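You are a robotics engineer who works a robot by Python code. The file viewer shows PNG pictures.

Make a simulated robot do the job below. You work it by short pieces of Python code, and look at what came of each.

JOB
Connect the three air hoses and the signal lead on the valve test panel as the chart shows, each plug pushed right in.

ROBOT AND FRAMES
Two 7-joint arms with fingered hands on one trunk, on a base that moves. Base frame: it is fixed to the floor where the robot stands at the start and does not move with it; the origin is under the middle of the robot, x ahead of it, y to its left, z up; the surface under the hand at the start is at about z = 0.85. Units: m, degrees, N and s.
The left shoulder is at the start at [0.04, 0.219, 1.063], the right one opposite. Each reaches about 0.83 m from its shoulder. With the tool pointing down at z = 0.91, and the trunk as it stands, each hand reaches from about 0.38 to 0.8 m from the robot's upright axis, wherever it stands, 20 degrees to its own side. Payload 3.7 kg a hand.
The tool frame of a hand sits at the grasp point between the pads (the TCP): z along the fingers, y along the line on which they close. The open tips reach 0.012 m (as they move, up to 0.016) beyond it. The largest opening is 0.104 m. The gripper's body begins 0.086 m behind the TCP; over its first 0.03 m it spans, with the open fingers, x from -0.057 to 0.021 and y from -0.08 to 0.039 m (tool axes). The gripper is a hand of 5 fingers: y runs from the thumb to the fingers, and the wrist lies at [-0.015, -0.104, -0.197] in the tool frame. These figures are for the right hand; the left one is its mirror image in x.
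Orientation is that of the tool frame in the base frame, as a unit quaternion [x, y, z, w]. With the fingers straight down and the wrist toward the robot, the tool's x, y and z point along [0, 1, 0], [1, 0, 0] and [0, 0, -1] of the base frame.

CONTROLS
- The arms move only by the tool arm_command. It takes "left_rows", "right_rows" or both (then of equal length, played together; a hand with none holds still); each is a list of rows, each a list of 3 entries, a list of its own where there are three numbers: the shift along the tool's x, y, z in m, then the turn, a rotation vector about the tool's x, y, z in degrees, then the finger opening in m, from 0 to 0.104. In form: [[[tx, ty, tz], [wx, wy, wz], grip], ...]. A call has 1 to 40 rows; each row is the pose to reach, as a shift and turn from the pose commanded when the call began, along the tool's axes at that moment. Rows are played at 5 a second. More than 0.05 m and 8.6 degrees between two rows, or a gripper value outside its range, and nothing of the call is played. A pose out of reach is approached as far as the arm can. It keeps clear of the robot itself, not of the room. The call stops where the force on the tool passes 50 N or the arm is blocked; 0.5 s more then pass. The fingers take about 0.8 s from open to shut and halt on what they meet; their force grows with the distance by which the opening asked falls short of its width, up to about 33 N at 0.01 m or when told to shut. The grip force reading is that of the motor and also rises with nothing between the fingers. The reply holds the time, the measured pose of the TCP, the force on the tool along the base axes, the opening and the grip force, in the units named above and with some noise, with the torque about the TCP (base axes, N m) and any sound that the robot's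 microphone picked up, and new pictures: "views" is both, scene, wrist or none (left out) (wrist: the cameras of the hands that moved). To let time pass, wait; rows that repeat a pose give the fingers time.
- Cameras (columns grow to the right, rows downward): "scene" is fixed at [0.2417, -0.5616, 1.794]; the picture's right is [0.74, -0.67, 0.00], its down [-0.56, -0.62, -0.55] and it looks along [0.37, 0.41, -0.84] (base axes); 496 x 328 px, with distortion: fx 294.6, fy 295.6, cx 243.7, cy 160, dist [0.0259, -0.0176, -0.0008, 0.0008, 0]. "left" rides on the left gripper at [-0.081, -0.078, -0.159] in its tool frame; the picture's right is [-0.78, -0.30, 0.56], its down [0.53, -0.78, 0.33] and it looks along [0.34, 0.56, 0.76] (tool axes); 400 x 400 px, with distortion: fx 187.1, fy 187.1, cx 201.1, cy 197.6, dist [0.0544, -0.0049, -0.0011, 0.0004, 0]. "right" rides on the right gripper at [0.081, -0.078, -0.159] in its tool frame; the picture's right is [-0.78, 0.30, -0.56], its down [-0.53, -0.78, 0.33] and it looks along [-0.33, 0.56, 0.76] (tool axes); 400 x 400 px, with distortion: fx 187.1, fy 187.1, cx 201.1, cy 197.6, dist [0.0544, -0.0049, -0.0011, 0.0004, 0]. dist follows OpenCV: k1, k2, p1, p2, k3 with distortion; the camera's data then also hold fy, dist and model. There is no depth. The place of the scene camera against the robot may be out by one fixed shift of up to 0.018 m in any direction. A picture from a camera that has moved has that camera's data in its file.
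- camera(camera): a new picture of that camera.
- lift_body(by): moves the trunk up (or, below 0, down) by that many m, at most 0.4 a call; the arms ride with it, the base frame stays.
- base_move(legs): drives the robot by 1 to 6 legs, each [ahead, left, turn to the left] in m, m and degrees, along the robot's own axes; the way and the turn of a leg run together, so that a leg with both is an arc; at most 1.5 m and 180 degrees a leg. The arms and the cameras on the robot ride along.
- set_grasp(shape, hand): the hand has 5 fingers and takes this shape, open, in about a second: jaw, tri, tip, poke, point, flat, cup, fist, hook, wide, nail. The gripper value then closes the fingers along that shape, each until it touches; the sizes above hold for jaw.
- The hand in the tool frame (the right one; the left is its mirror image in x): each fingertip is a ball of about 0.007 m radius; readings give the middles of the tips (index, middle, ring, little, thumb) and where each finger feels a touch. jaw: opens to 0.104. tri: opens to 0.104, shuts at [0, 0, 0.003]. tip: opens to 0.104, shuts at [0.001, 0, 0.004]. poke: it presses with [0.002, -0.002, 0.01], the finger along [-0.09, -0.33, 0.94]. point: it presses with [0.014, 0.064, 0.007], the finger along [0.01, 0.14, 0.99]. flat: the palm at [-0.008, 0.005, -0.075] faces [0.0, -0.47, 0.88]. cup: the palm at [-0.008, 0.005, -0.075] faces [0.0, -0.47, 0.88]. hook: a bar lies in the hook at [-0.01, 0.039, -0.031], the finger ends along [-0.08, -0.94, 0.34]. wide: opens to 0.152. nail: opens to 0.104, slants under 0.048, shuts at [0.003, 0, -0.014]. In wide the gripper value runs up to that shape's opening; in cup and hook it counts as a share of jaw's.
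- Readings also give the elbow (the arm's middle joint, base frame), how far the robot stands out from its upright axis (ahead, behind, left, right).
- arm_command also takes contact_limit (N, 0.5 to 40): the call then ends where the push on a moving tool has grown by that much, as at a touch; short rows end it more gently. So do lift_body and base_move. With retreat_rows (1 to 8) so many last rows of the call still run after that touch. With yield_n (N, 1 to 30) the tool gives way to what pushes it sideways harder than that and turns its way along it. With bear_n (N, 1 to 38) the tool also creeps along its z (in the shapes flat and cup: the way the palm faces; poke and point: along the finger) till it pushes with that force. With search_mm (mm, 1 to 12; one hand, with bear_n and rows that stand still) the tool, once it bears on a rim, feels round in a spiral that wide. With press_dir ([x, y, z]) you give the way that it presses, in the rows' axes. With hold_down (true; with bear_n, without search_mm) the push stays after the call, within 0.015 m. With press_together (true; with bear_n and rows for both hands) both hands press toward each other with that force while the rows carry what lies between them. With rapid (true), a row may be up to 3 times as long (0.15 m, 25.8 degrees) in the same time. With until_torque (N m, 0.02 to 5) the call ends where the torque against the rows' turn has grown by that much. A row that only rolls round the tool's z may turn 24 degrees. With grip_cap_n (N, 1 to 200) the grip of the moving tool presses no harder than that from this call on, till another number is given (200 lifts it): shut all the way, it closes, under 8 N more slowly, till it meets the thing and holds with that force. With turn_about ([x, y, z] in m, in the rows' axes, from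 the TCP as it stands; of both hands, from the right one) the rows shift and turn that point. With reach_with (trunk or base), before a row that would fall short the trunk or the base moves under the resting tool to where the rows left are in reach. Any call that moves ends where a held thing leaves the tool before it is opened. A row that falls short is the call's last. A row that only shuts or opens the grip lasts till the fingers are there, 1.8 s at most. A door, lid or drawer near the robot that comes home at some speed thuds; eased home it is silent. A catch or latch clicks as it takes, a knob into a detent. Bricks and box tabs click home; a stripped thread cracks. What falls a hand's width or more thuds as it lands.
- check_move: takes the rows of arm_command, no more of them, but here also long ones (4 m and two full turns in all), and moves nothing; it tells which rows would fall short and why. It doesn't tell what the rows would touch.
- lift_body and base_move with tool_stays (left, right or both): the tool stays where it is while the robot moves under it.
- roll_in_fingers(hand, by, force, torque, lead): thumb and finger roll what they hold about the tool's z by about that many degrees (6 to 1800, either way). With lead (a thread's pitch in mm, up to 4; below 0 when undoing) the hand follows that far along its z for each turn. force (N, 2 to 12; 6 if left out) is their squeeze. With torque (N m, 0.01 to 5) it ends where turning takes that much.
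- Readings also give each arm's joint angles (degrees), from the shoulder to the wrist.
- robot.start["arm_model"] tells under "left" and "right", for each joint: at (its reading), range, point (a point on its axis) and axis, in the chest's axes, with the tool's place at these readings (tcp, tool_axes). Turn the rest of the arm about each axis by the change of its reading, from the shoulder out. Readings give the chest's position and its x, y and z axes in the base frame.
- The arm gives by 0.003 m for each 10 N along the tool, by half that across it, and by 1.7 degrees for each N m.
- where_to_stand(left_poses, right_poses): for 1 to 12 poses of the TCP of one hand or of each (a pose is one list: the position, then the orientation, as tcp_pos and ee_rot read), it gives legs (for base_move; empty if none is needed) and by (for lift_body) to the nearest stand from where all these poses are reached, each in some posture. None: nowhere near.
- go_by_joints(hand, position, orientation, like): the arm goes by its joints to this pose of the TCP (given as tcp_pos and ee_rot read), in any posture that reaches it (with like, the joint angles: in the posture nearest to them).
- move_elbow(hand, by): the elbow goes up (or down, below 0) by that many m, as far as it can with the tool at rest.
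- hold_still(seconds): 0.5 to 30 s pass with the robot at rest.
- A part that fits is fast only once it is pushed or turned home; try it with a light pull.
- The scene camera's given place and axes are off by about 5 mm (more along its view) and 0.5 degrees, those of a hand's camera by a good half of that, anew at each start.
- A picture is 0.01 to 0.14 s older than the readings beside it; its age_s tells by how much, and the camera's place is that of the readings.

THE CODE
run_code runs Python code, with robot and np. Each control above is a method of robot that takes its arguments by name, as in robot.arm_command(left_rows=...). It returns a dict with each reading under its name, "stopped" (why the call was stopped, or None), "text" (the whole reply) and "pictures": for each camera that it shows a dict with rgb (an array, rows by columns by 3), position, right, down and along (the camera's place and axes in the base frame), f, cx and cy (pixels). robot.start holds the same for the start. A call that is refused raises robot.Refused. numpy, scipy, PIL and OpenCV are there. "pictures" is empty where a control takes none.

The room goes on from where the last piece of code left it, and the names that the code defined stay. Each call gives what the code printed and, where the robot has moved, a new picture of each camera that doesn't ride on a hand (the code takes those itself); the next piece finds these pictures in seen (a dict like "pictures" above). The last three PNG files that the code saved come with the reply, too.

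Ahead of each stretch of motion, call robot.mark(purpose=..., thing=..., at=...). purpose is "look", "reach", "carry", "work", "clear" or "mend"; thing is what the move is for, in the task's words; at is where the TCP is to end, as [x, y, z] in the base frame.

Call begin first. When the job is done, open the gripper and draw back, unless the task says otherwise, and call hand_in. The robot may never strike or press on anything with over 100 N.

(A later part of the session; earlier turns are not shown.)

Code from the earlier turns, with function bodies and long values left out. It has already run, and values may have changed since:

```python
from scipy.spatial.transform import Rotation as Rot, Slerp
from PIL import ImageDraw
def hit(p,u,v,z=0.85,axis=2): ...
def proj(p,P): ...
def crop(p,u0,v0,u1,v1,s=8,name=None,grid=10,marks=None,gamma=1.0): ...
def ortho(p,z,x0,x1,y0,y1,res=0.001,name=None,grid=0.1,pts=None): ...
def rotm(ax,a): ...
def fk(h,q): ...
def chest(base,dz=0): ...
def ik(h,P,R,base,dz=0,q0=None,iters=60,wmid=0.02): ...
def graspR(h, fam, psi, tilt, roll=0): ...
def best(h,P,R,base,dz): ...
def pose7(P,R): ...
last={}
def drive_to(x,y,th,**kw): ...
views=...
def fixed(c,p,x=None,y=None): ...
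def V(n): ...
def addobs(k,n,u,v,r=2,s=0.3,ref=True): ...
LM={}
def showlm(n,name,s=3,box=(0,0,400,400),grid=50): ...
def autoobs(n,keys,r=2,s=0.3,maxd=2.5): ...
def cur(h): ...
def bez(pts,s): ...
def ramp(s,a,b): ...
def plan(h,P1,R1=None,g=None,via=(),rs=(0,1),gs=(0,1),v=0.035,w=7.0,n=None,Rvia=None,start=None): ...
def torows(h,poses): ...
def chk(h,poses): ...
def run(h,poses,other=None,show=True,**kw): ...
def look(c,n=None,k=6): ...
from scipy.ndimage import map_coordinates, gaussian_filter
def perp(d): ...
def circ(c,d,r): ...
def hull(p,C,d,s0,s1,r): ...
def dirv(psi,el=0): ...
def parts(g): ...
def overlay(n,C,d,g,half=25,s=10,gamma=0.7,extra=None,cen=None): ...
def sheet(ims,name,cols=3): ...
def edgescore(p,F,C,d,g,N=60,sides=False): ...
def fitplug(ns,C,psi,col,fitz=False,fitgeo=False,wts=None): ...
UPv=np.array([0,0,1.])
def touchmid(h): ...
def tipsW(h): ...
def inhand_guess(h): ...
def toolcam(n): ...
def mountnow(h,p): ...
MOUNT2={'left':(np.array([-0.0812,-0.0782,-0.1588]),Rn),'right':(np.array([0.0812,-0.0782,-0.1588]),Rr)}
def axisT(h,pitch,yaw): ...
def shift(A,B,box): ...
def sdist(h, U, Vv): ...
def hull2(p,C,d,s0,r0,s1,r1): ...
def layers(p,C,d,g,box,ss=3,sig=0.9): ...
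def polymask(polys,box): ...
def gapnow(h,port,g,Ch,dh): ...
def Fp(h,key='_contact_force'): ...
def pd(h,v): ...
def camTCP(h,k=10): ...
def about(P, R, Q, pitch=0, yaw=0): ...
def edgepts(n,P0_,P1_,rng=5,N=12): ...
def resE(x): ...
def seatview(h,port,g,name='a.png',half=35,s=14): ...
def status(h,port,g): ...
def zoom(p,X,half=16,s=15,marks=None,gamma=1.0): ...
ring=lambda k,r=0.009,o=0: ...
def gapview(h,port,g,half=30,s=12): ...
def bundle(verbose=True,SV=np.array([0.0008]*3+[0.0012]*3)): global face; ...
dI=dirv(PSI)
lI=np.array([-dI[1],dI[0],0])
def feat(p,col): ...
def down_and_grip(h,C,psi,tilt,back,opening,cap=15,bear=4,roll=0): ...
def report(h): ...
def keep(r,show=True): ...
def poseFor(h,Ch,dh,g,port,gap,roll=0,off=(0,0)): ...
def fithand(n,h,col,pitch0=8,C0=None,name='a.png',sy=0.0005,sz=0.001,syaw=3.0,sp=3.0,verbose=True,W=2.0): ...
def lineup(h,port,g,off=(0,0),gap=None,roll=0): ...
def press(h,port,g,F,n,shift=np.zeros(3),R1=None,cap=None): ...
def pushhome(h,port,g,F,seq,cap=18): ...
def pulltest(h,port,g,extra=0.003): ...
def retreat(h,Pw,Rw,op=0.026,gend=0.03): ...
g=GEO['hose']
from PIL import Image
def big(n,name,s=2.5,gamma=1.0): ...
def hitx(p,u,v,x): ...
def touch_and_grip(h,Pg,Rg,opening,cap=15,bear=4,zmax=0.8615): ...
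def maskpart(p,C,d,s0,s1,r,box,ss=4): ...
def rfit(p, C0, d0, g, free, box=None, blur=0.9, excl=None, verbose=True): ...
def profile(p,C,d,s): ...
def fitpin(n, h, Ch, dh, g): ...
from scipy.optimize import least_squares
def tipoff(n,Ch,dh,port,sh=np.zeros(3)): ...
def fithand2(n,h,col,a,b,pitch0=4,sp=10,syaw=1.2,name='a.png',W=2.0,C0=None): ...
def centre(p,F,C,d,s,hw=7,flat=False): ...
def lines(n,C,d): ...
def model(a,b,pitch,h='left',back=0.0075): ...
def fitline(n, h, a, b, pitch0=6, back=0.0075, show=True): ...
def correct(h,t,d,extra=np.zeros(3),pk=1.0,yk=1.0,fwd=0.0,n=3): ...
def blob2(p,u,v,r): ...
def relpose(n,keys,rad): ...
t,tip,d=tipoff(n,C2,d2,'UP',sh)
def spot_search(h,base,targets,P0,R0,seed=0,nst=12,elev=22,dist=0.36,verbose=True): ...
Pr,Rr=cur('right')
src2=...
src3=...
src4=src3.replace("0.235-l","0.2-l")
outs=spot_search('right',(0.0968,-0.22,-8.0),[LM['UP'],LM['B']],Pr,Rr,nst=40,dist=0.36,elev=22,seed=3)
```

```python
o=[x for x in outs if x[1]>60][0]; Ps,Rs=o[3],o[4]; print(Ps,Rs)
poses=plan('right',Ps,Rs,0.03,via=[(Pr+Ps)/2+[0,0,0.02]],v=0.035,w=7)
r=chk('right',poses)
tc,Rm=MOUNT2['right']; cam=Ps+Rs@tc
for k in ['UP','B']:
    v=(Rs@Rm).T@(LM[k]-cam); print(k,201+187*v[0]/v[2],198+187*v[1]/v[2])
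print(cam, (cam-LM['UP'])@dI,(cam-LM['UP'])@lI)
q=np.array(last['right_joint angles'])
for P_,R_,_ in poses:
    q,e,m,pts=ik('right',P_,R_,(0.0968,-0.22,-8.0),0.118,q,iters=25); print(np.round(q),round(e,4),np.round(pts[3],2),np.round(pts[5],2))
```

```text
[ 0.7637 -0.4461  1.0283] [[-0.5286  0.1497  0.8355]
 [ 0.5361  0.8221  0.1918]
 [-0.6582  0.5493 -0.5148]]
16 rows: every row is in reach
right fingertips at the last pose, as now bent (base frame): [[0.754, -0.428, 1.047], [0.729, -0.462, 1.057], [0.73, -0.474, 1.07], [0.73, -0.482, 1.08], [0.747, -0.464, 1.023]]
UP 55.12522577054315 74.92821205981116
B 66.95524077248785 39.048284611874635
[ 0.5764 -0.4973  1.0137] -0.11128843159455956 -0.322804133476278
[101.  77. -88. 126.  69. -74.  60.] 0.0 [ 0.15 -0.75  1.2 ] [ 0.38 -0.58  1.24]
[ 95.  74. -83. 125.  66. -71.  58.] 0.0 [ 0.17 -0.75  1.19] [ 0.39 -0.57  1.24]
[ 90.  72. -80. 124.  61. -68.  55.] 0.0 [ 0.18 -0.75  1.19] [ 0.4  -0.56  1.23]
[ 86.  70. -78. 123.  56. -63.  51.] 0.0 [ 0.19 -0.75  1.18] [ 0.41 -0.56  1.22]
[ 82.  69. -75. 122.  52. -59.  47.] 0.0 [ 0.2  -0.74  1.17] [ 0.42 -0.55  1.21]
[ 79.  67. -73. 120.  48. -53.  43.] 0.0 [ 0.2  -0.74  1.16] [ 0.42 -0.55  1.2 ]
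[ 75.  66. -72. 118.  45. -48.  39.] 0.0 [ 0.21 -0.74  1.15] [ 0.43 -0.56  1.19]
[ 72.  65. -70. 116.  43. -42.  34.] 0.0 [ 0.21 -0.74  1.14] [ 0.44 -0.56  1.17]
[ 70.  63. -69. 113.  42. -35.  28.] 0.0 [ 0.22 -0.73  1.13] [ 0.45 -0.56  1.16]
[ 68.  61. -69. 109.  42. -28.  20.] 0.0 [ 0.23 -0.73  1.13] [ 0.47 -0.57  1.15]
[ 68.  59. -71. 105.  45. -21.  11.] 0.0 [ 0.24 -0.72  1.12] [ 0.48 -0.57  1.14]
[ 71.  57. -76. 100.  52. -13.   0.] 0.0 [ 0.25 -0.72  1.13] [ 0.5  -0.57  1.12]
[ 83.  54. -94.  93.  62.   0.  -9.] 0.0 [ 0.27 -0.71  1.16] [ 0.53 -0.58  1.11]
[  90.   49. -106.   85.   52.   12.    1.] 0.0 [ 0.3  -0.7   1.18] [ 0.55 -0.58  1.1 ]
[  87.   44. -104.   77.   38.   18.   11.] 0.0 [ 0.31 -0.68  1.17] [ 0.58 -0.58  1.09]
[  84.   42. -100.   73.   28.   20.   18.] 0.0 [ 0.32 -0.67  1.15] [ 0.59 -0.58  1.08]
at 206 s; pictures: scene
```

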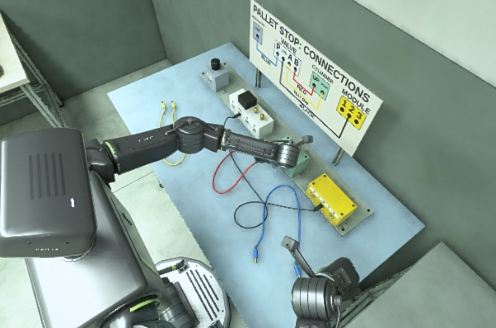

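```python
robot.mark(purpose='look',thing='red hose plug and cylinder UP socket, from the side',at=[float(x) for x in Ps])
r=run('right',poses,show=True)
nr=look('right',k=10); showlm(nr,'b.png')
P,R=cur('left')
overlay(nr,tip-d*0.028,d,g,half=24,s=18,gamma=0.7,extra=[LM['UP']]).save('a.png')
```

```text
t 209.7 stopped: None
  left [0.6962, -0.1836, 0.8853] F [-5.0, 1.2, -1.2] T [-0.01, -0.12, 0.02] w 0.0083 gf 15.0 q [75.0, 4.3, -83.2, 53.6, 46.5, -110.6, 137.6]
  right [0.7631, -0.4458, 1.0269] F [0.5, -0.3, 0.0] T [0.03, 0.04, -0.05] w 0.0295 gf 0.1 q [76.8, 42.7, -87.8, 74.7, 6.5, 16.6, 32.8]
  >> left_touch: [[-0.003, 0.0061, -0.0138], -, -, -, [-0.0029, -0.0077, -0.014]]
  >> right joints allow a turn about the tool's z of: [90.0, -250.0]
  err [-0.6  0.3 -1.4] [ 0.2  0.4 -0.1] elbow [0.3148, -0.6767, 1.1349]
at 210 s; pictures: scene, b.png, a.png
```

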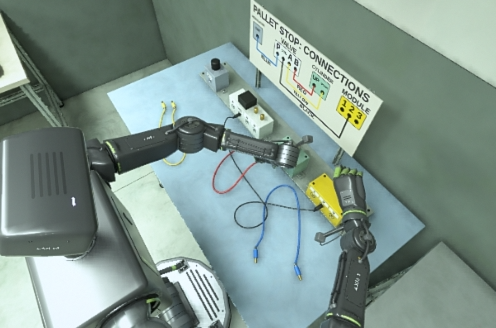

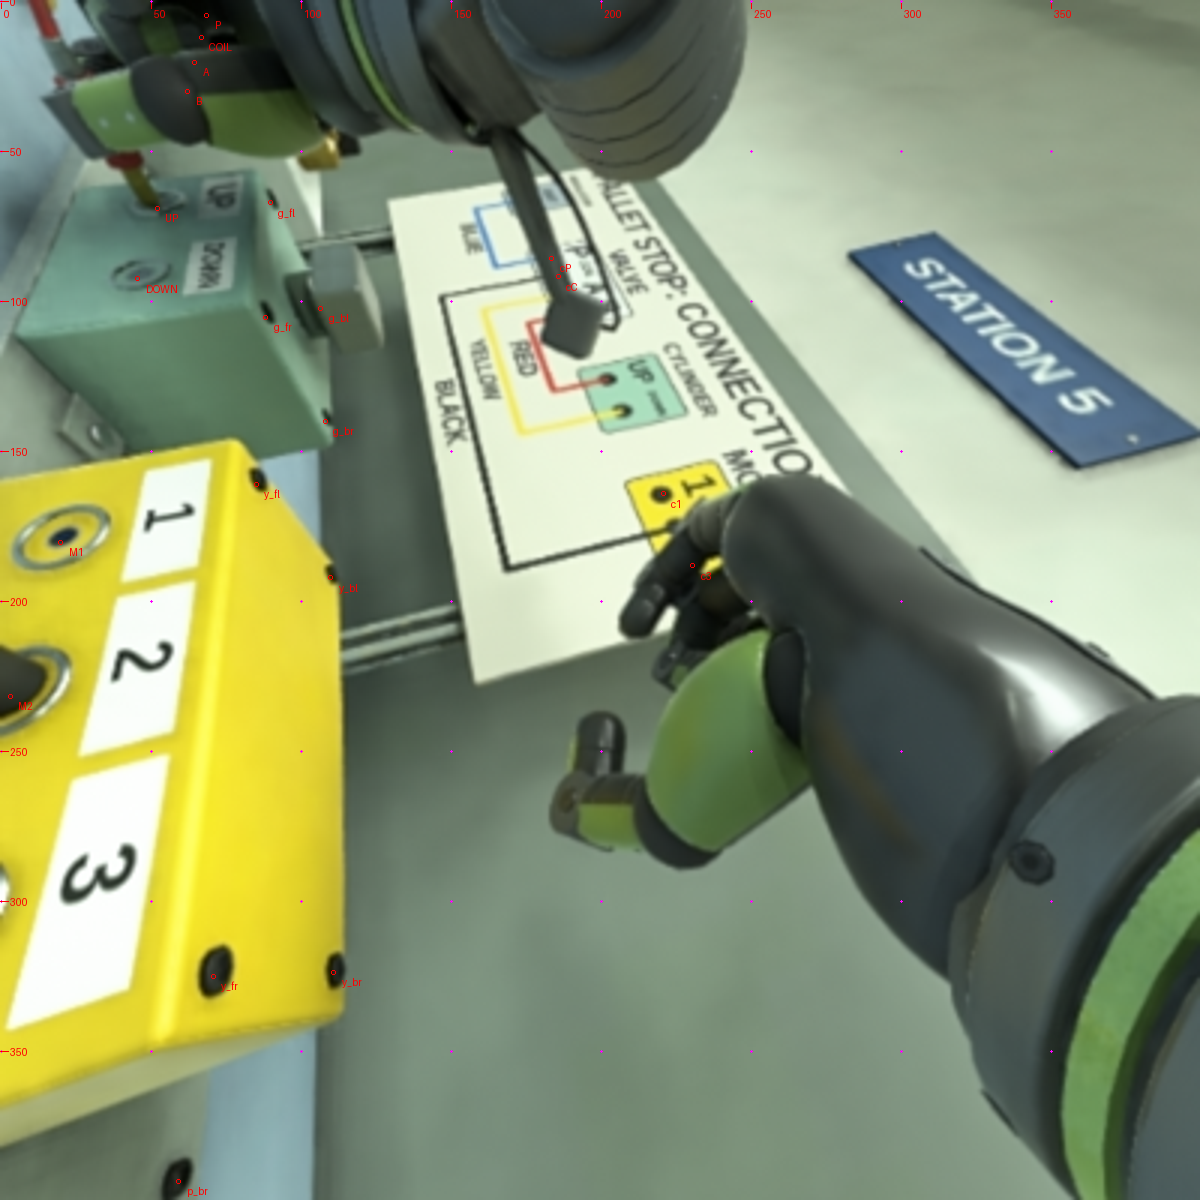

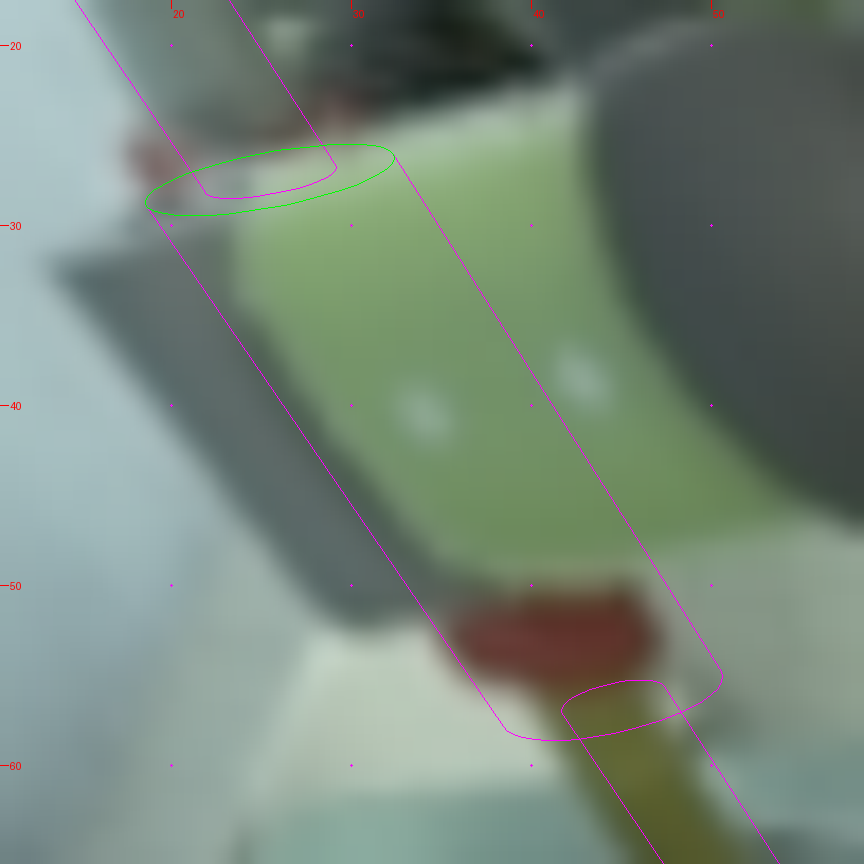

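```python
def camfix(n,keys,rad):
    # turn the camera slightly so that the landmarks fall where they are seen; returns a view
    p=V(n); o=np.array([blob2(p,*proj(p,LM[k])[0]+np.array(dd),r_) for k,r_,dd in zip(keys,rad,[(0,0)]*len(keys))])
    def un(x):
        q=dict(p); M=Rot.from_rotvec(np.radians(x[:3])).as_matrix(); q['position']=np.array(p['position'])+x[3:]*1e-3
        for k in ['right','down','along']: q[k]=M@np.array(p[k])
        return q
    def f(x): return np.r_[((proj(un(x),np.array([LM[k] for k in keys]))-o)/0.3).ravel(),x[:3]/0.3,x[3:]/1.0]
    x=least_squares(f,np.zeros(6)).x; print('camfix',np.round(x,2),'res',np.round(f(x)[:-6]*0.3,2)); return un(x)
def drawring(p,port,im,u0,v0,s,rs=(0.004,0.0095),col=(255,0,0)):
    dr=ImageDraw.Draw(im)
    for r_ in rs:
        h=(proj(p,circ(LM[port],dI,r_))-[u0,v0]+.5)*s; dr.line([tuple(a) for a in h]+[tuple(h[0])],fill=col)
    h=(proj(p,np.array([LM[port],LM[port]-dI*0.03]))-[u0,v0]+.5)*s; dr.line([tuple(a) for a in h],fill=col)
pr=camfix(nr,['g_fl','g_fr','g_br','M1','y_fl','y_bl'],[3.5,4,3.5,6,5,4])
im=crop(pr,28,45,76,101,16,None,grid=10,gamma=0.7); im2=im.copy(); drawring(pr,'UP',im,28,45,16); drawring(pr,'DOWN',im,28,45,16)
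o=Image.new('RGB',(im.width*2,im.height)); o.paste(im,(0,0)); o.paste(im2,(im.width,0)); o.save('a.png')
```

```text
camfix [-0.05  0.62  0.06  2.49 -0.26 -0.15] res [ 0.39 -0.13  0.41  0.05 -1.25 -0.21  0.25  0.28  0.33 -0.09 -0.5   0.06]
at 210 s; pictures: a.png
```

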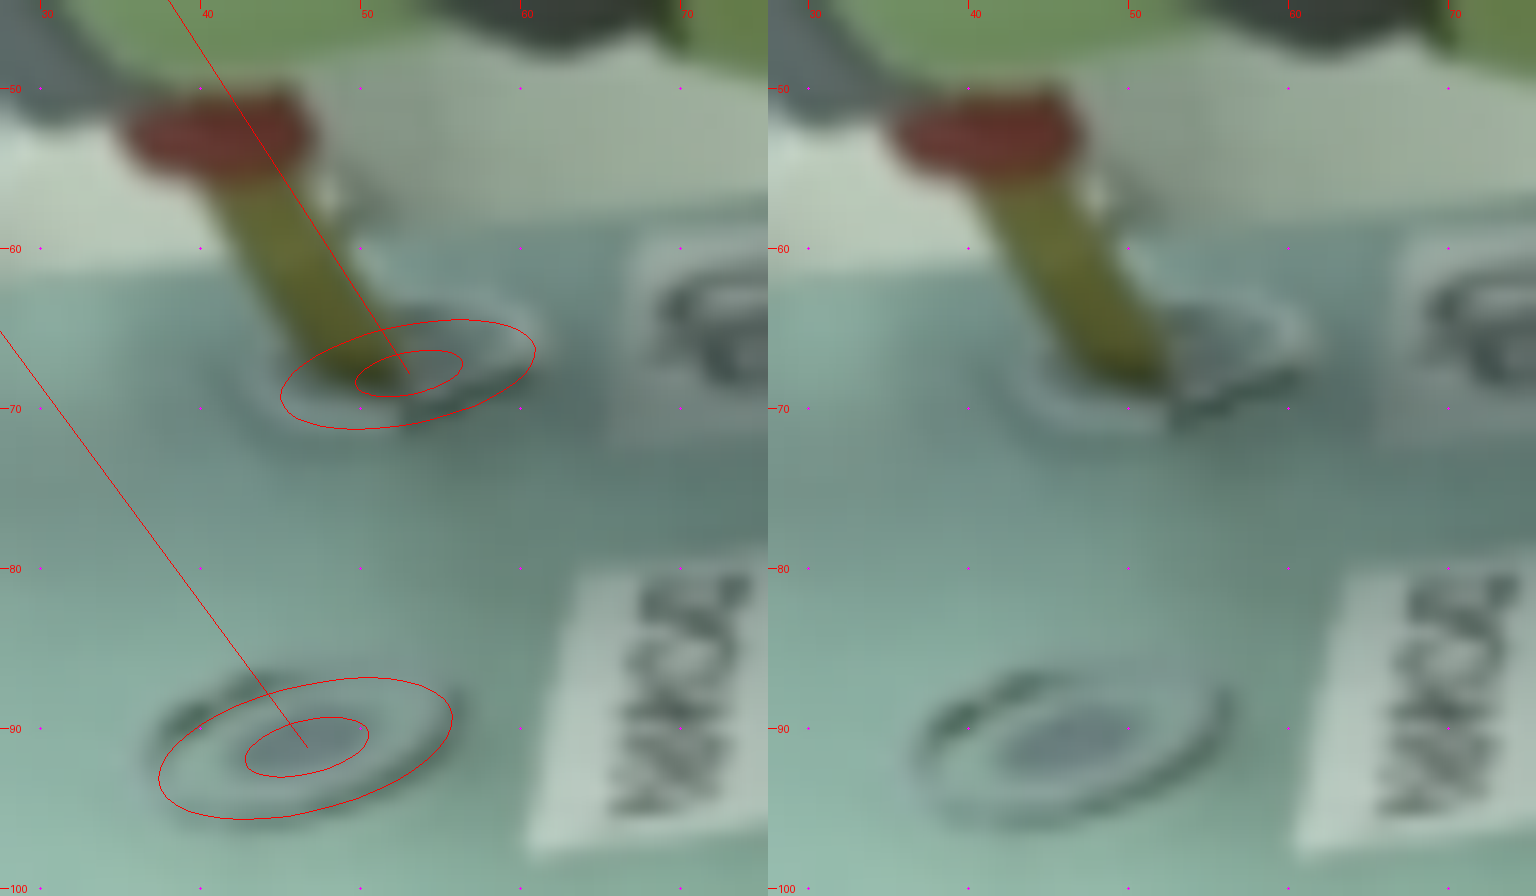

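```python
def centre2(p,F,C,d,s,hw):
    # centroid of a bright stripe of feature F across the axis
    q=proj(p,np.array([C+d*s,C+d*(s+0.001)])); t=(q[1]-q[0]); t/=np.linalg.norm(t); nr=np.array([t[1],-t[0]])
    k=np.linspace(-hw,hw,int(hw*8)+1); f=np.mean([map_coordinates(F,(q[0][None]+j*t[None]+k[:,None]*nr[None]).T[::-1],order=1) for j in (-0.7,0,0.7)],0)
    i=np.argmax(gaussian_filter(f,4)); top=f[max(i-3,0):i+4].mean(); e=[]
    for sg,bg in [(-1,f[:6].mean()),(1,f[-6:].mean())]:
        j=i; th=(top+bg)/2
        while 0<j<len(k)-1 and f[j]>th: j+=sg
        e.append(np.interp(th,[f[j],f[j-sg]],[k[j],k[j-sg]]))
    o=(e[0]+e[1])/2; return o,e[1]-e[0],q[0]+nr*o
def shifted(p,du,dv):
    q=dict(p); q['rgb']=np.stack([ndshift(p['rgb'][...,k].astype(float),(-dv,-du),order=1,mode='nearest') for k in range(3)],-1); return q
from scipy.ndimage import shift as ndshift
def stereo(pl,pr,C0,d0,ssR=(0.017,0.019,0.021,0.023,0.025),col='red',show=True):
    ptsL=[];ptsR=[]
    Bl=pl['rgb'][...,2].astype(float); Fb=Bl if col!='blue' else pl['rgb'][...,0].astype(float)
    for s,hw in [(-0.019,6),(-0.017,6),(0.007,10.5),(0.009,10.5),(0.0165,7),(0.019,7),(0.022,7),(0.024,7)]:
        o,w,q=centre(pl,Fb if 0<s<0.012 else Bl,C0,d0,s,hw)
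        if np.isfinite(o) and abs(w-(13.8 if 0<s<0.012 else 8.0))<1.0: ptsL.append(q)
    a_=pr['rgb'].astype(float); Fy=(a_[...,0]+a_[...,1])/2-a_[...,2]; Fy=Fy/(a_.sum(-1)+30)
    for s in ssR:
        o,w,q=centre2(pr,Fy,C0,d0,s,8); ptsR.append(q)
        if show: print('  R s%.0f off %.2f w %.1f'%(s*1e3,o,w),end='')
    def un(x):
        d=d0+np.radians(x[2])*lI+np.radians(x[3])*UPv; d/=np.linalg.norm(d); return C0+(x[0]*lI+x[1]*UPv)*1e-3,d
    def dist(p,pts,C,d):
        o=[]
        L=proj(p,np.array([C+d*s for s in np.linspace(-0.025,0.03,12)]))
        for q in pts:
            i=np.clip(np.argmin(np.linalg.norm(L-q,axis=1)),0,10); t=L[i+1]-L[i]; t/=np.linalg.norm(t); o.append((q-L[i])@np.array([t[1],-t[0]]))
        return np.array(o)
    def f(x):
        C,d=un(x); return np.r_[dist(pl,ptsL,C,d)/0.15,dist(pr,ptsR,C,d)/0.2,x[:2]/3,x[2:]/4]
    x=least_squares(f,np.zeros(4)).x; C,d=un(x)
    if show: print('\n  nL',len(ptsL),'res',np.round(f(x)[:-4],1))
    return C,d
def rel(C,d,port):
    t=C+d*0.028-LM[port]; print('tip: ahead %.1f left %.1f up %.1f; axis yaw %.1f pitch up %.1f'%(t@dI*1e3,t@lI*1e3,t[2]*1e3,np.degrees(d@lI),np.degrees(d[2]))); return t
n=look('left'); sh,res=relpose(n,['g_fl','g_fr'],[7,13]); print(sh,res)
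pl=dict(V(n)); pl['position']=np.array(pl['position'])-sh
pr2=shifted(pr,-0.4,-0.3)
C0=LM['UP']-dI*0.028-UPv*0.002+lI*0.0005
Cw,dw=stereo(pl,pr2,C0,dI); t=rel(Cw,dw,'UP')
def intool(n,p,Cw,dw):
    pt=toolcam(n); Rt=np.array([pt['right'],pt['down'],pt['along']]); Rw=np.array([p['right'],p['down'],p['along']])
    C=pt['position']+Rt.T@(Rw@(Cw-p['position'])); d=Rt.T@(Rw@dw)
    print('in hand C',C,'pitch %.1f yaw %.1f'%(np.degrees(np.arctan2(d[2],abs(d[0]))),np.degrees(np.arcsin(d[1]))),'tip',C+d*0.028); return C,d
C2,d2=intool(n,pl,Cw,dw)
sheet2=lambda ims,name:(lambda o:[o.paste(a,(sum(b.width for b in ims[:i]),0)) for i,a in enumerate(ims)] and o.save(name))(Image.new('RGB',(sum(a.width for a in ims),max(a.height for a in ims))))
sheet2([overlay(pl,Cw,dw,g,half=32,s=11,gamma=0.6,extra=[LM['UP']]),overlay(pr2,Cw,dw,g,half=22,s=16,gamma=0.7,extra=[LM['UP']],cen=proj(pr2,LM['UP']-dI*0.01)[0])],'a.png')
```

```text
[ 0.0004  0.0001 -0.0001] [-0.03  0.   -0.01  0.02]
  R s17 off -0.25 w 5.3  R s19 off -0.48 w 5.2  R s21 off -0.58 w 5.0  R s23 off -0.70 w 4.8  R s25 off -0.62 w 5.0
  nL 6 res [ 0.3  0.1 -0.9 -0.7 -0.2  1.3  0.7 -0.1 -0.3 -0.5  0.2]
tip: ahead -0.0 left 0.9 up -3.1; axis yaw 0.3 pitch up -2.6
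in hand C [-0.0093 -0.0008 -0.011 ] pitch 7.6 yaw -0.4 tip [-0.0371 -0.001  -0.0073]
at 210 s; pictures: a.png
```

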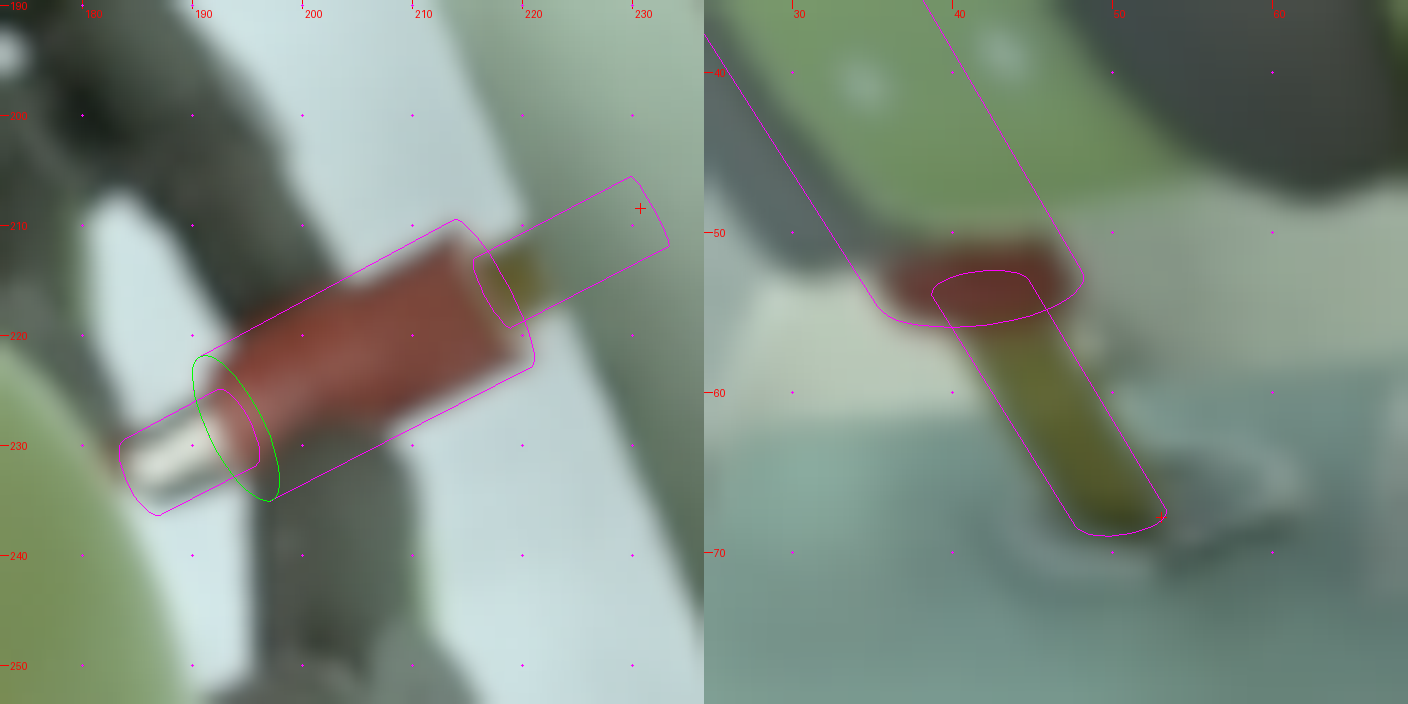

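```python
Ch,dh=C2,d2
robot.mark(purpose='mend',thing='red hose plug, onto the axis of cylinder UP',at=[float(x) for x in cur('left')[0]+UPv*0.002])
P,R=cur('left'); Q=P+R@(Ch+dh*0.028); P1,R1=about(P,R,Q,pitch=-2.6,yaw=0)
P1=P1-dI*0.0045+UPv*0.0031-lI*0.0008
run('left',[(P-dI*0.003,R,0.0),((P+P1)/2-dI*0.0025,R1,0.0),(P1,R1,0.0),(P1,R1,0.0)],show=False); report('left')
def measure(port='UP',C0=None,d0=None,keys=('g_fl','g_fr'),rad=(7,13),ahead=-0.002,ssR=(0.017,0.019,0.021,0.023,0.025)):
    global n,nr,pl,pr2,Cw,dw,C2,d2
    n=look('left'); nr=look('right',k=10); sh,res=relpose(n,list(keys),list(rad)); print(sh,res)
    pl=dict(V(n)); pl['position']=np.array(pl['position'])-sh
    q=dict(pr); q['rgb']=V(nr)['rgb']; pr2=shifted(q,-0.4,-0.3)
    Cw,dw=stereo(pl,pr2,LM[port]-dI*(0.028-ahead),dI,ssR=ssR); t=rel(Cw,dw,port); C2,d2=intool(n,pl,Cw,dw)
    sheet2([overlay(pl,Cw,dw,g,half=32,s=11,gamma=0.6,extra=[LM[port]]),overlay(pr2,Cw,dw,g,half=22,s=16,gamma=0.7,extra=[LM[port]],cen=proj(pr2,LM[port]-dI*0.01)[0])],'a.png')
    return t
t=measure()
```

```text
left tcp [0.6912, -0.1862, 0.887] F [ 0.   0.4 -0.1] w 0.0084 gf 15.1 touch [[-0.0032, 0.0063, -0.0144], None, None, None, [-0.0033, -0.0075, -0.0138]] tips [-0.0035, 0.0106, -0.0141] [-0.0031, -0.013, -0.0169] q [74.4, 6.2, -83.0, 58.9, 45.3, -111.4, 141.1] stop None []
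[0.0005 0.0009 0.0004] [-0.17  0.18  0.11 -0.03]
  R s17 off 1.03 w 5.2  R s19 off 1.03 w 5.4  R s21 off 1.02 w 5.3  R s23 off 0.96 w 5.0  R s25 off 0.86 w 5.0
  nL 8 res [ 0.2  0.4 -0.8 -0.8  0.  -0.4  0.3  1.   0.1  0.2  0.2 -0.  -0.5]
tip: ahead -2.0 left 0.4 up 1.1; axis yaw 1.6 pitch up -0.7
in hand C [-0.0111 -0.0011 -0.0116] pitch 8.3 yaw 0.9 tip [-0.0388 -0.0007 -0.0076]
at 211 s; pictures: scene, a.png
```

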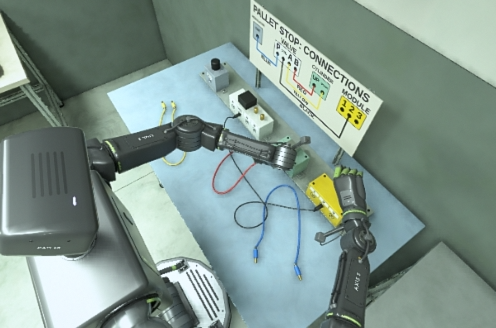

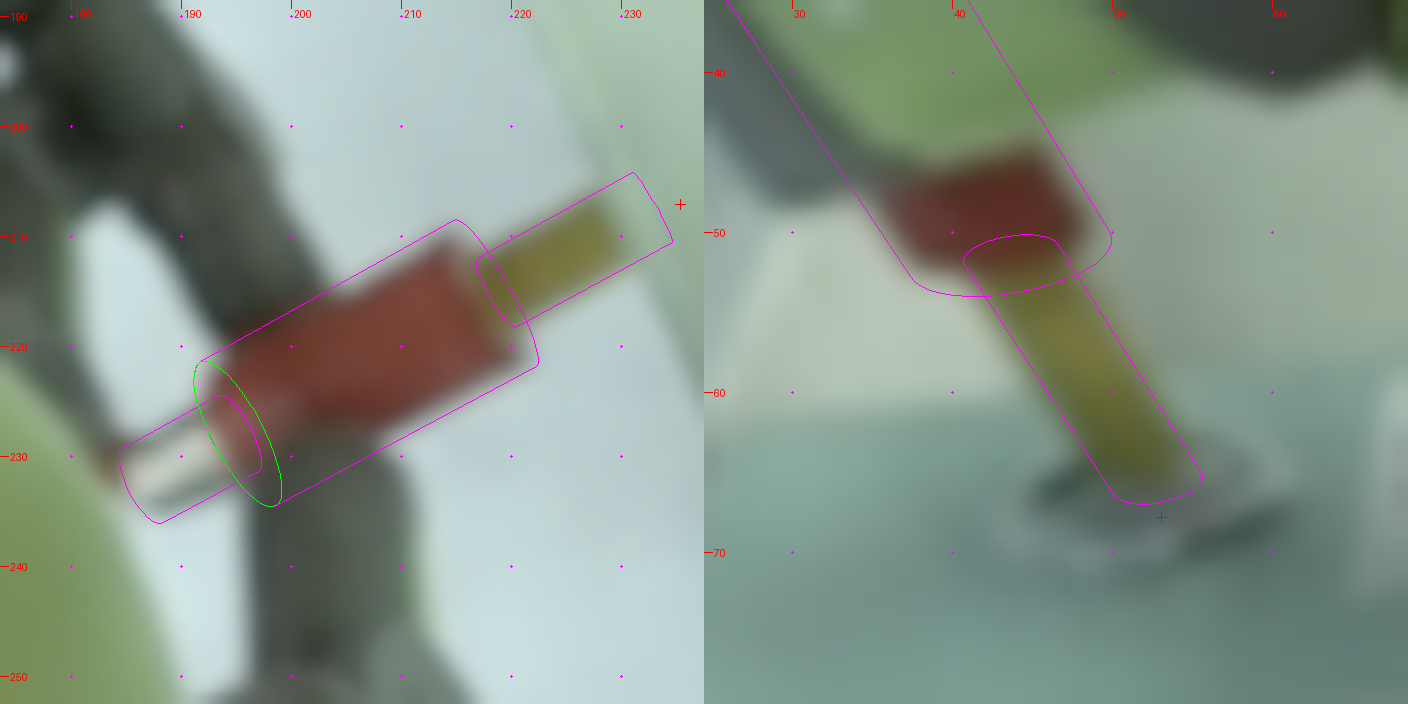

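```python
Ch,dh=C2+np.array([0.0007,0,0]),d2
robot.mark(purpose='work',thing='red hose plug into cylinder UP',at=[float(x) for x in poseFor('left',Ch,dh,g,'UP',0)[0]])
def press2(h,port,F,n,shift=np.zeros(3),cap=None):
    P,R=cur(h); kw={} if cap is None else dict(grip_cap_n=cap)
    r=run(h,[(P+shift,R,0.0) for i in range(n)],bear_n=F,press_dir=pd(h,dI),show=False,**kw)
    print('press',F,':',gapnow(h,port,g,Ch,dh),'mean',Fp(h,'_mean force') if h+'_mean force' in last else None,'T',last[h+'_ft_torque']); report(h)
    return 'snap' in r['text'] or 'click' in r['text']
s=press2('left','UP',5,7,shift=-UPv*0.001-lI*0.0003)
def side(port,name='a.png',half=26,s=14):
    nr=look('right',k=8); q=dict(pr); q['rgb']=V(nr)['rgb']; q=shifted(q,-0.4,-0.3)
    u,v=proj(q,LM[port]-dI*0.012)[0]; u0,v0=max(int(u-half),0),max(int(v-half),0)
    im=crop(q,u0,v0,u0+2*half,v0+2*half,s,None,grid=10,gamma=0.7,marks=proj(q,np.array([LM[port]-dI*0.005*k for k in range(4)])))
    if name: im.save(name)
    return im
side('UP')
```

```text
press 5 : gap 10.6 mm, pin tip left 0.8 up -1.5 mean [-0.4  0.1 -0.3] T [-0.01, -0.05, 0.03]
left tcp [0.6988, -0.1873, 0.8851] F [-3.3  0.5  0.1] w 0.0084 gf 14.8 touch [[-0.004, 0.0066, -0.0139], None, None, None, [-0.0026, -0.0086, -0.014]] tips [-0.0035, 0.0106, -0.0141] [-0.0031, -0.013, -0.0169] q [74.6, 5.1, -83.1, 55.8, 45.0, -110.1, 139.7] stop None []
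at 212 s; pictures: scene, a.png
```

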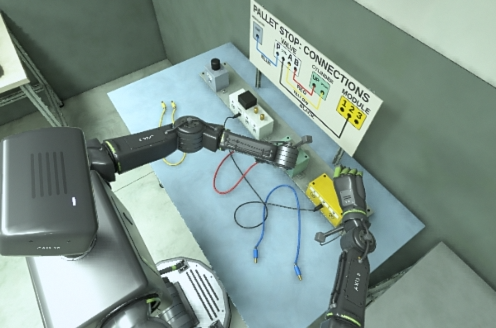

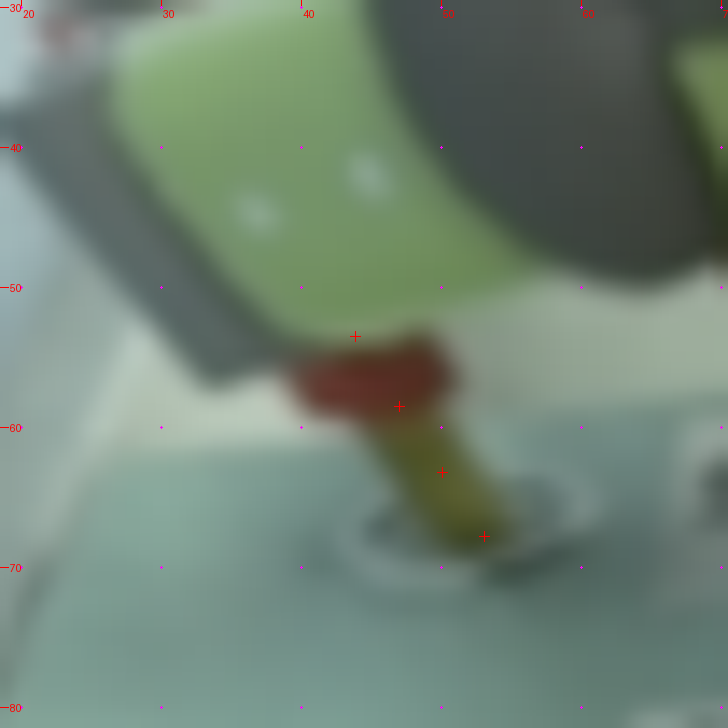

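```python
s=press2('left','UP',11,8,shift=UPv*0.0004,cap=18); side('UP',half=36,s=11)
```

```text
press 11 : gap 3.8 mm, pin tip left 1.7 up -0.5 mean [-5.2  2.3 -0.9] T [-0.02, -0.09, 0.05]
left tcp [0.7056, -0.1877, 0.8862] F [-8.1  1.1  0.6] w 0.0082 gf 18.7 touch [[-0.0073, 0.0057, -0.014], None, None, None, [-0.0029, -0.0068, -0.0149]] tips [-0.0066, 0.0098, -0.0138] [-0.0023, -0.012, -0.0152] q [75.1, 3.5, -83.0, 51.7, 44.8, -108.7, 137.9] stop None []
at 214 s; pictures: scene, a.png
```

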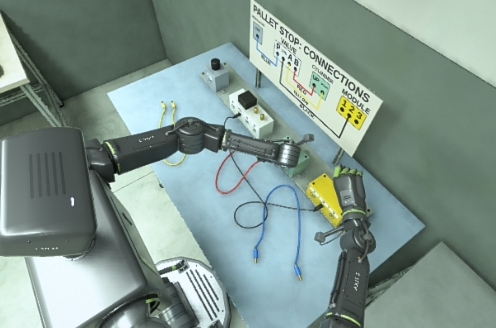

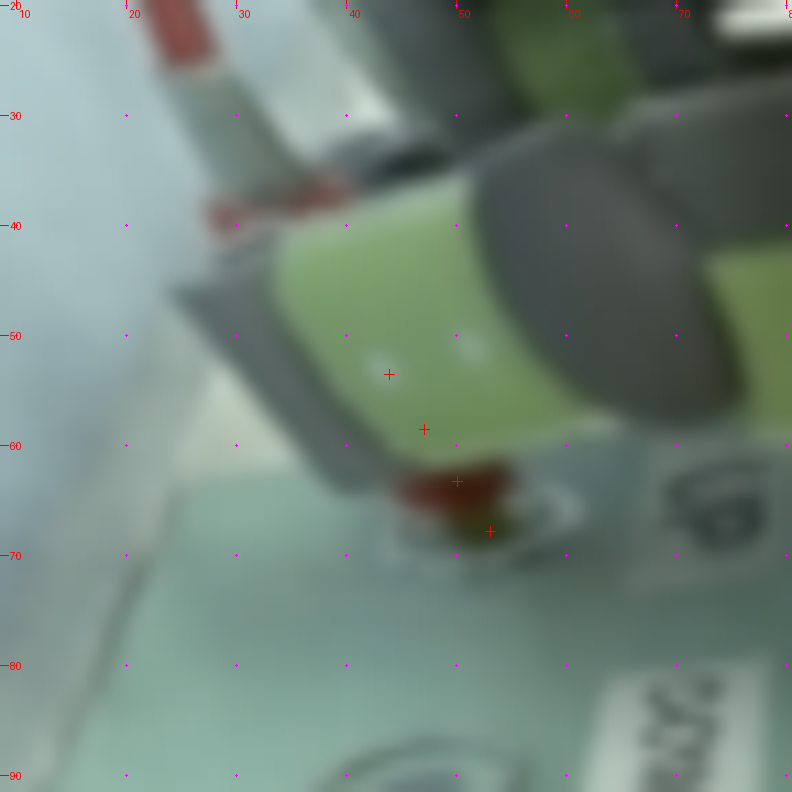

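```python
s=press2('left','UP',13,8,shift=lI*0.0003,cap=18); print(s); side('UP',half=40,s=10)
```

```text
press 13 : gap -0.4 mm, pin tip left 1.2 up -0.9 mean [-10.2   1.2   0.4] T [-0.04, -0.13, -0.01]
left tcp [0.7097, -0.1886, 0.8858] F [-8.2  1.4 -0.5] w 0.0083 gf 18.5 touch [[-0.006, 0.0066, -0.0138], None, None, None, [-0.0027, -0.0071, -0.0153]] tips [-0.0066, 0.0098, -0.0138] [-0.0043, -0.0131, -0.0173] q [75.2, 2.9, -83.0, 50.3, 44.6, -108.1, 137.2] stop None []
False
at 216 s; pictures: scene, a.png
```

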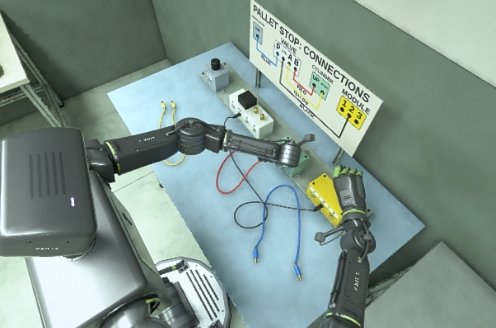

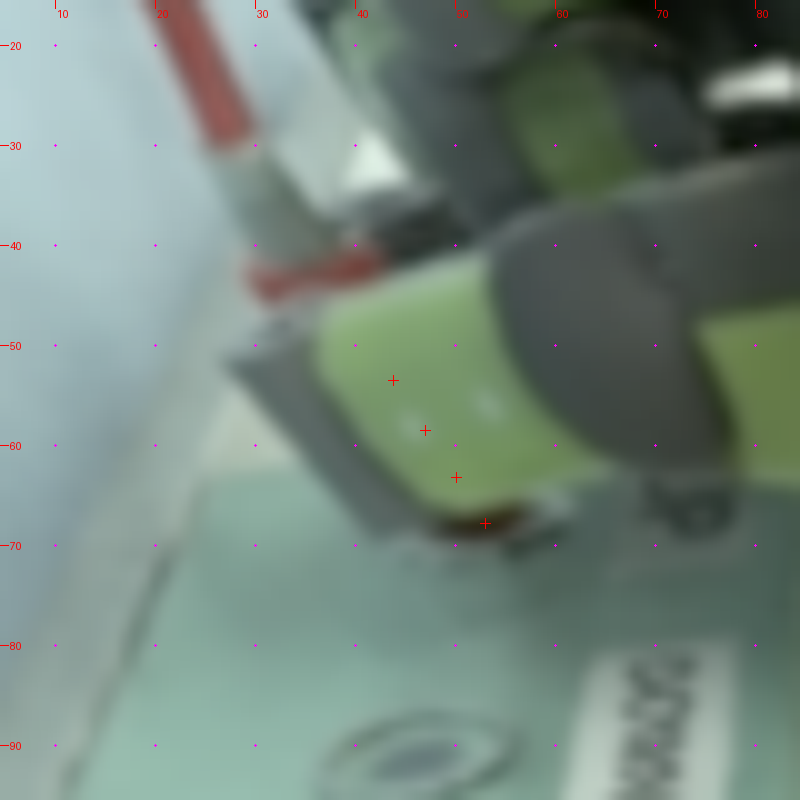

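```python
s=pushhome('left','UP',g,17,[(0,0.5),(0,1),(0,1.5),(0,1.5),(0,1.5),(0,1.5)],cap=18); print(s); print(last['text'][-600:]); side('UP',half=40,s=10)
```

```text
push 17 : gap -2.3 mm, pin tip left 3.6 up -0.5 mean [-14.2   2.2   0.7] T [-0.05, -0.24, 0.01]
left tcp [0.7118, -0.1872, 0.8863] F [-16.4   2.8   1.5] w 0.0082 gf 18.0 touch [[-0.0063, 0.0059, -0.0144], None, None, None, [-0.0043, -0.0067, -0.015]] tips [-0.0066, 0.0098, -0.0138] [-0.0043, -0.0131, -0.0173] q [75.5, 1.0, -82.9, 46.1, 44.5, -107.5, 136.4] stop None ['heard: snap']
True
right_fingertips: [[0.0018, 0.0221, -0.0134], [-0.0083, -0.0034, -0.0477], [-0.025, -0.0069, -0.0545], [-0.0351, -0.0081, -0.0617], [0.0025, -0.0226, -0.0155]]
right_joint angles: [76.8, 42.4, -87.9, 74.2, 6.5, 16.9, 32.9]
right_elbow: [0.3175, -0.6748, 1.1348]
left joints allow a turn about the tool's z of: [130.0, -20.0]
trunk travel left (down, up): [-0.425, 0.047]
robot x, y, heading: [0.0967, -0.2199, -8.0]
stands out: [0.694, 0.326, 0.275, 0.485]
chest position: [0.0985, -0.224, 1.1899]
chest axes: [[0.9901, -0.1406, -0.0005], [0.1406, 0.9901, 0.0009], [0.0003, -0.0009, 1.0]]
heard: snap
at 218 s; pictures: scene, a.png
```

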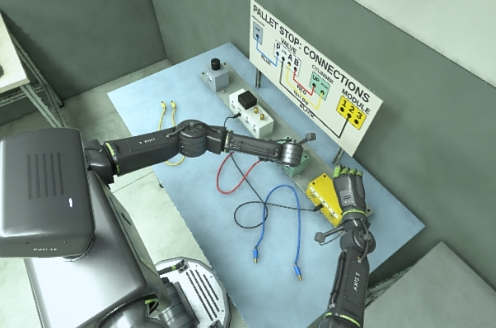

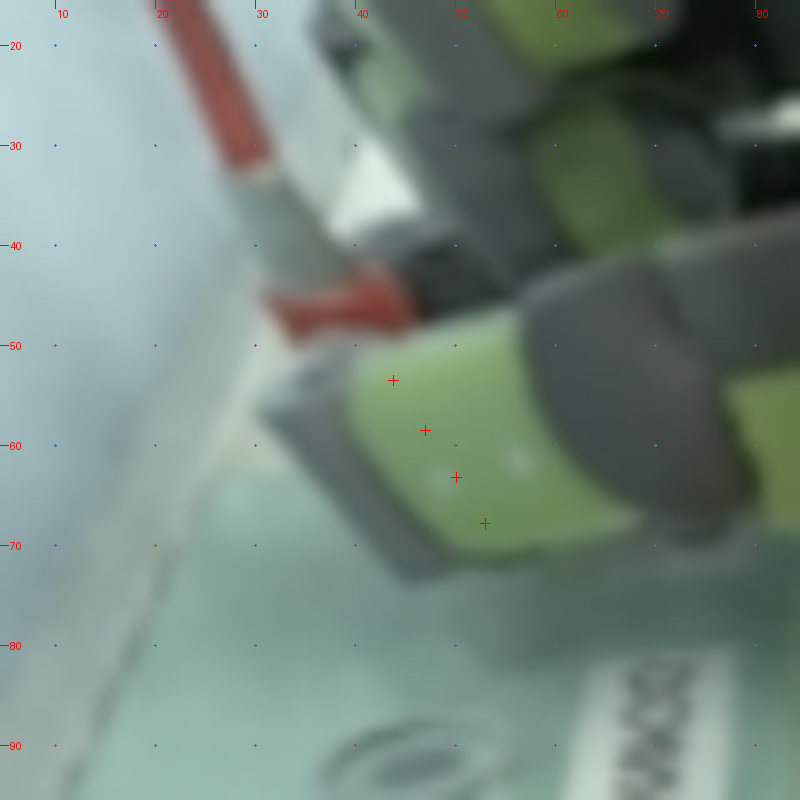

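```python
pulltest('left','UP',g); side('UP',half=40,s=10)
n=look('left'); big(n,'b.png')
ns=look('scene'); ortho(V(ns),0.855,0.35,0.85,-0.35,0.45,0.001,'c.png',0.05)
```

```text
pull: moved back 3.4 mm F [ 6.7  1.1 -0.7] mean [ 7.2  1.4 -0.5]
left tcp [0.7081, -0.1888, 0.8867] F [ 6.7  1.1 -0.7] w 0.0081 gf 18.3 touch [[-0.0065, 0.0055, -0.0138], None, None, None, [-0.0063, -0.0077, -0.0157]] tips [-0.0066, 0.0098, -0.0138] [-0.0065, -0.0116, -0.0159] q [75.0, 3.1, -82.4, 51.3, 44.3, -109.5, 138.5] stop None []
at 219 s; pictures: scene, a.png, b.png, c.png
```

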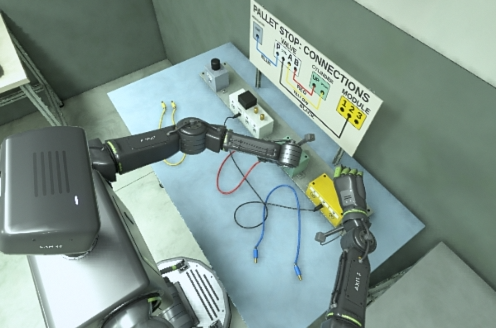

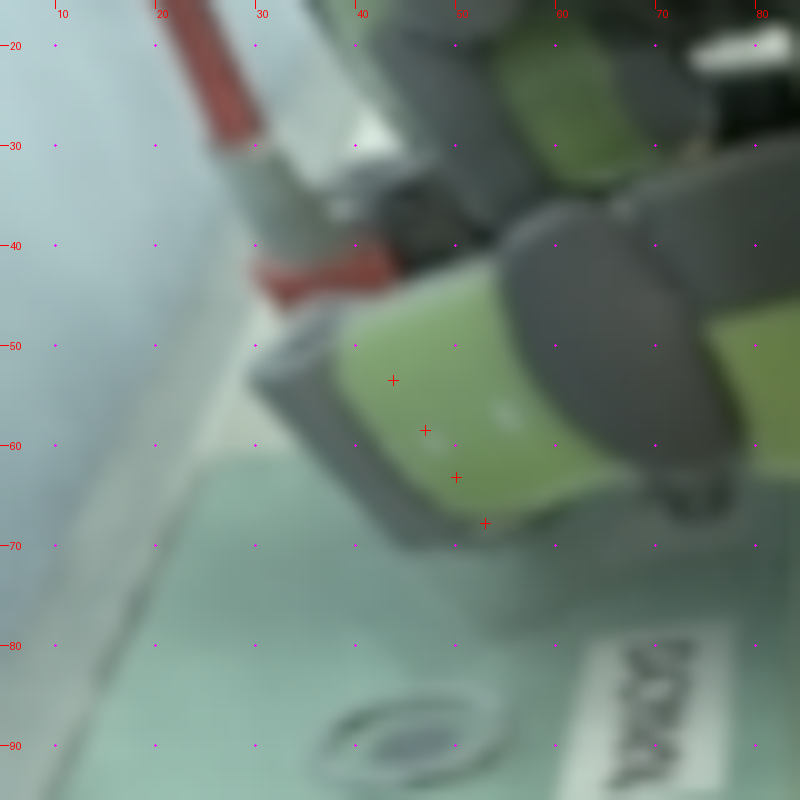

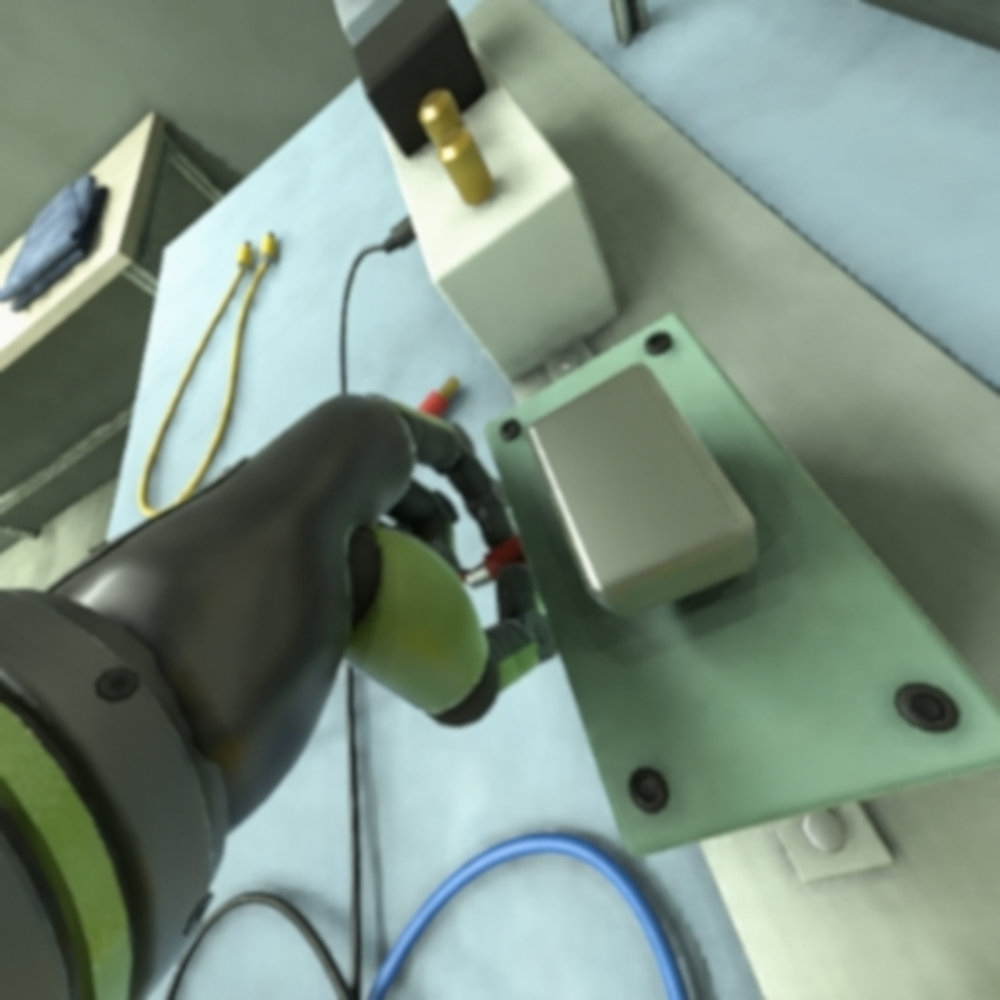

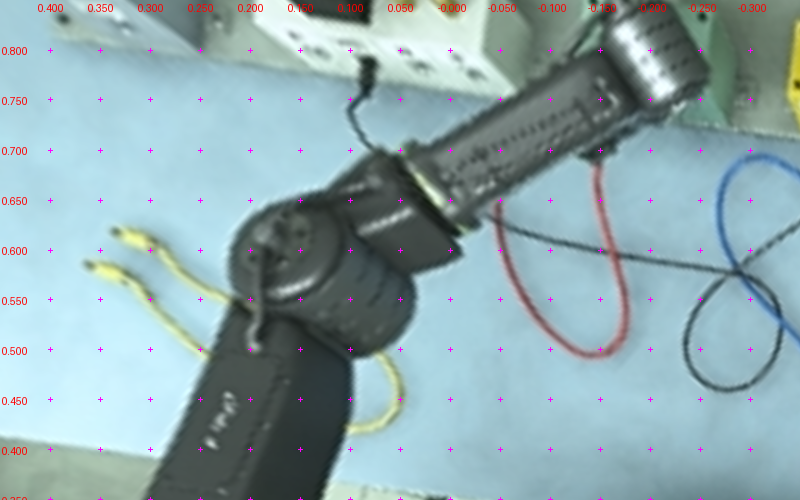

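```python
names=[k for k in views if k[0]=='L'][-8:]; print(names)
for k in names:
    b=fitplug([k],np.array([0.70,-0.042,0.857]),5,'red'); 
    p=V(k); a_=p['rgb']; red=(a_[...,0]>a_[...,1]+40)&(a_[...,0]>120); red[185:]=False; red[:,:140]=False
    yy,xx=np.nonzero(red); print(k,b[0],'%.1f %.1f'%(b[1],b[3]),len(xx),hit(p,xx.mean(),yy.mean(),0.857) if len(xx) else None)
k=names[-5]; b=fitplug([k],np.array([0.695,-0.042,0.857]),5,'red'); 
sheet2([overlay(k,b[0],dirv(b[1]),g,half=30,s=12),overlay(n,b[0],dirv(b[1]),g,half=30,s=12)],'a.png')
```

```text
['L99', 'L100', 'L101', 'L102', 'L103', 'L105', 'L106', 'L113']
L99 [ 0.7016 -0.0492  0.857 ] -10.5 19.0 23 [ 0.6992 -0.0438  0.857 ]
L100 [ 0.7072 -0.049   0.857 ] 2.1 25.2 49 [ 0.6986 -0.0448  0.857 ]
L101 [ 0.7069 -0.0491  0.857 ] 2.7 27.0 54 [ 0.6982 -0.0451  0.857 ]
L102 [ 0.7047 -0.0528  0.857 ] -2.1 25.2 111 [ 0.6917 -0.0503  0.857 ]
L103 [ 0.7045 -0.0504  0.857 ] -3.0 25.8 102 [ 0.6918 -0.0474  0.857 ]
L105 [ 0.7049 -0.0504  0.857 ] -2.9 24.9 98 [ 0.6913 -0.0475  0.857 ]
L106 [ 0.7047 -0.049   0.857 ] -2.8 24.2 102 [ 0.6911 -0.0463  0.857 ]
L113 [ 0.7089 -0.0484  0.857 ] 3.8 27.4 57 [ 0.6999 -0.0452  0.857 ]
at 219 s; pictures: a.png
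```

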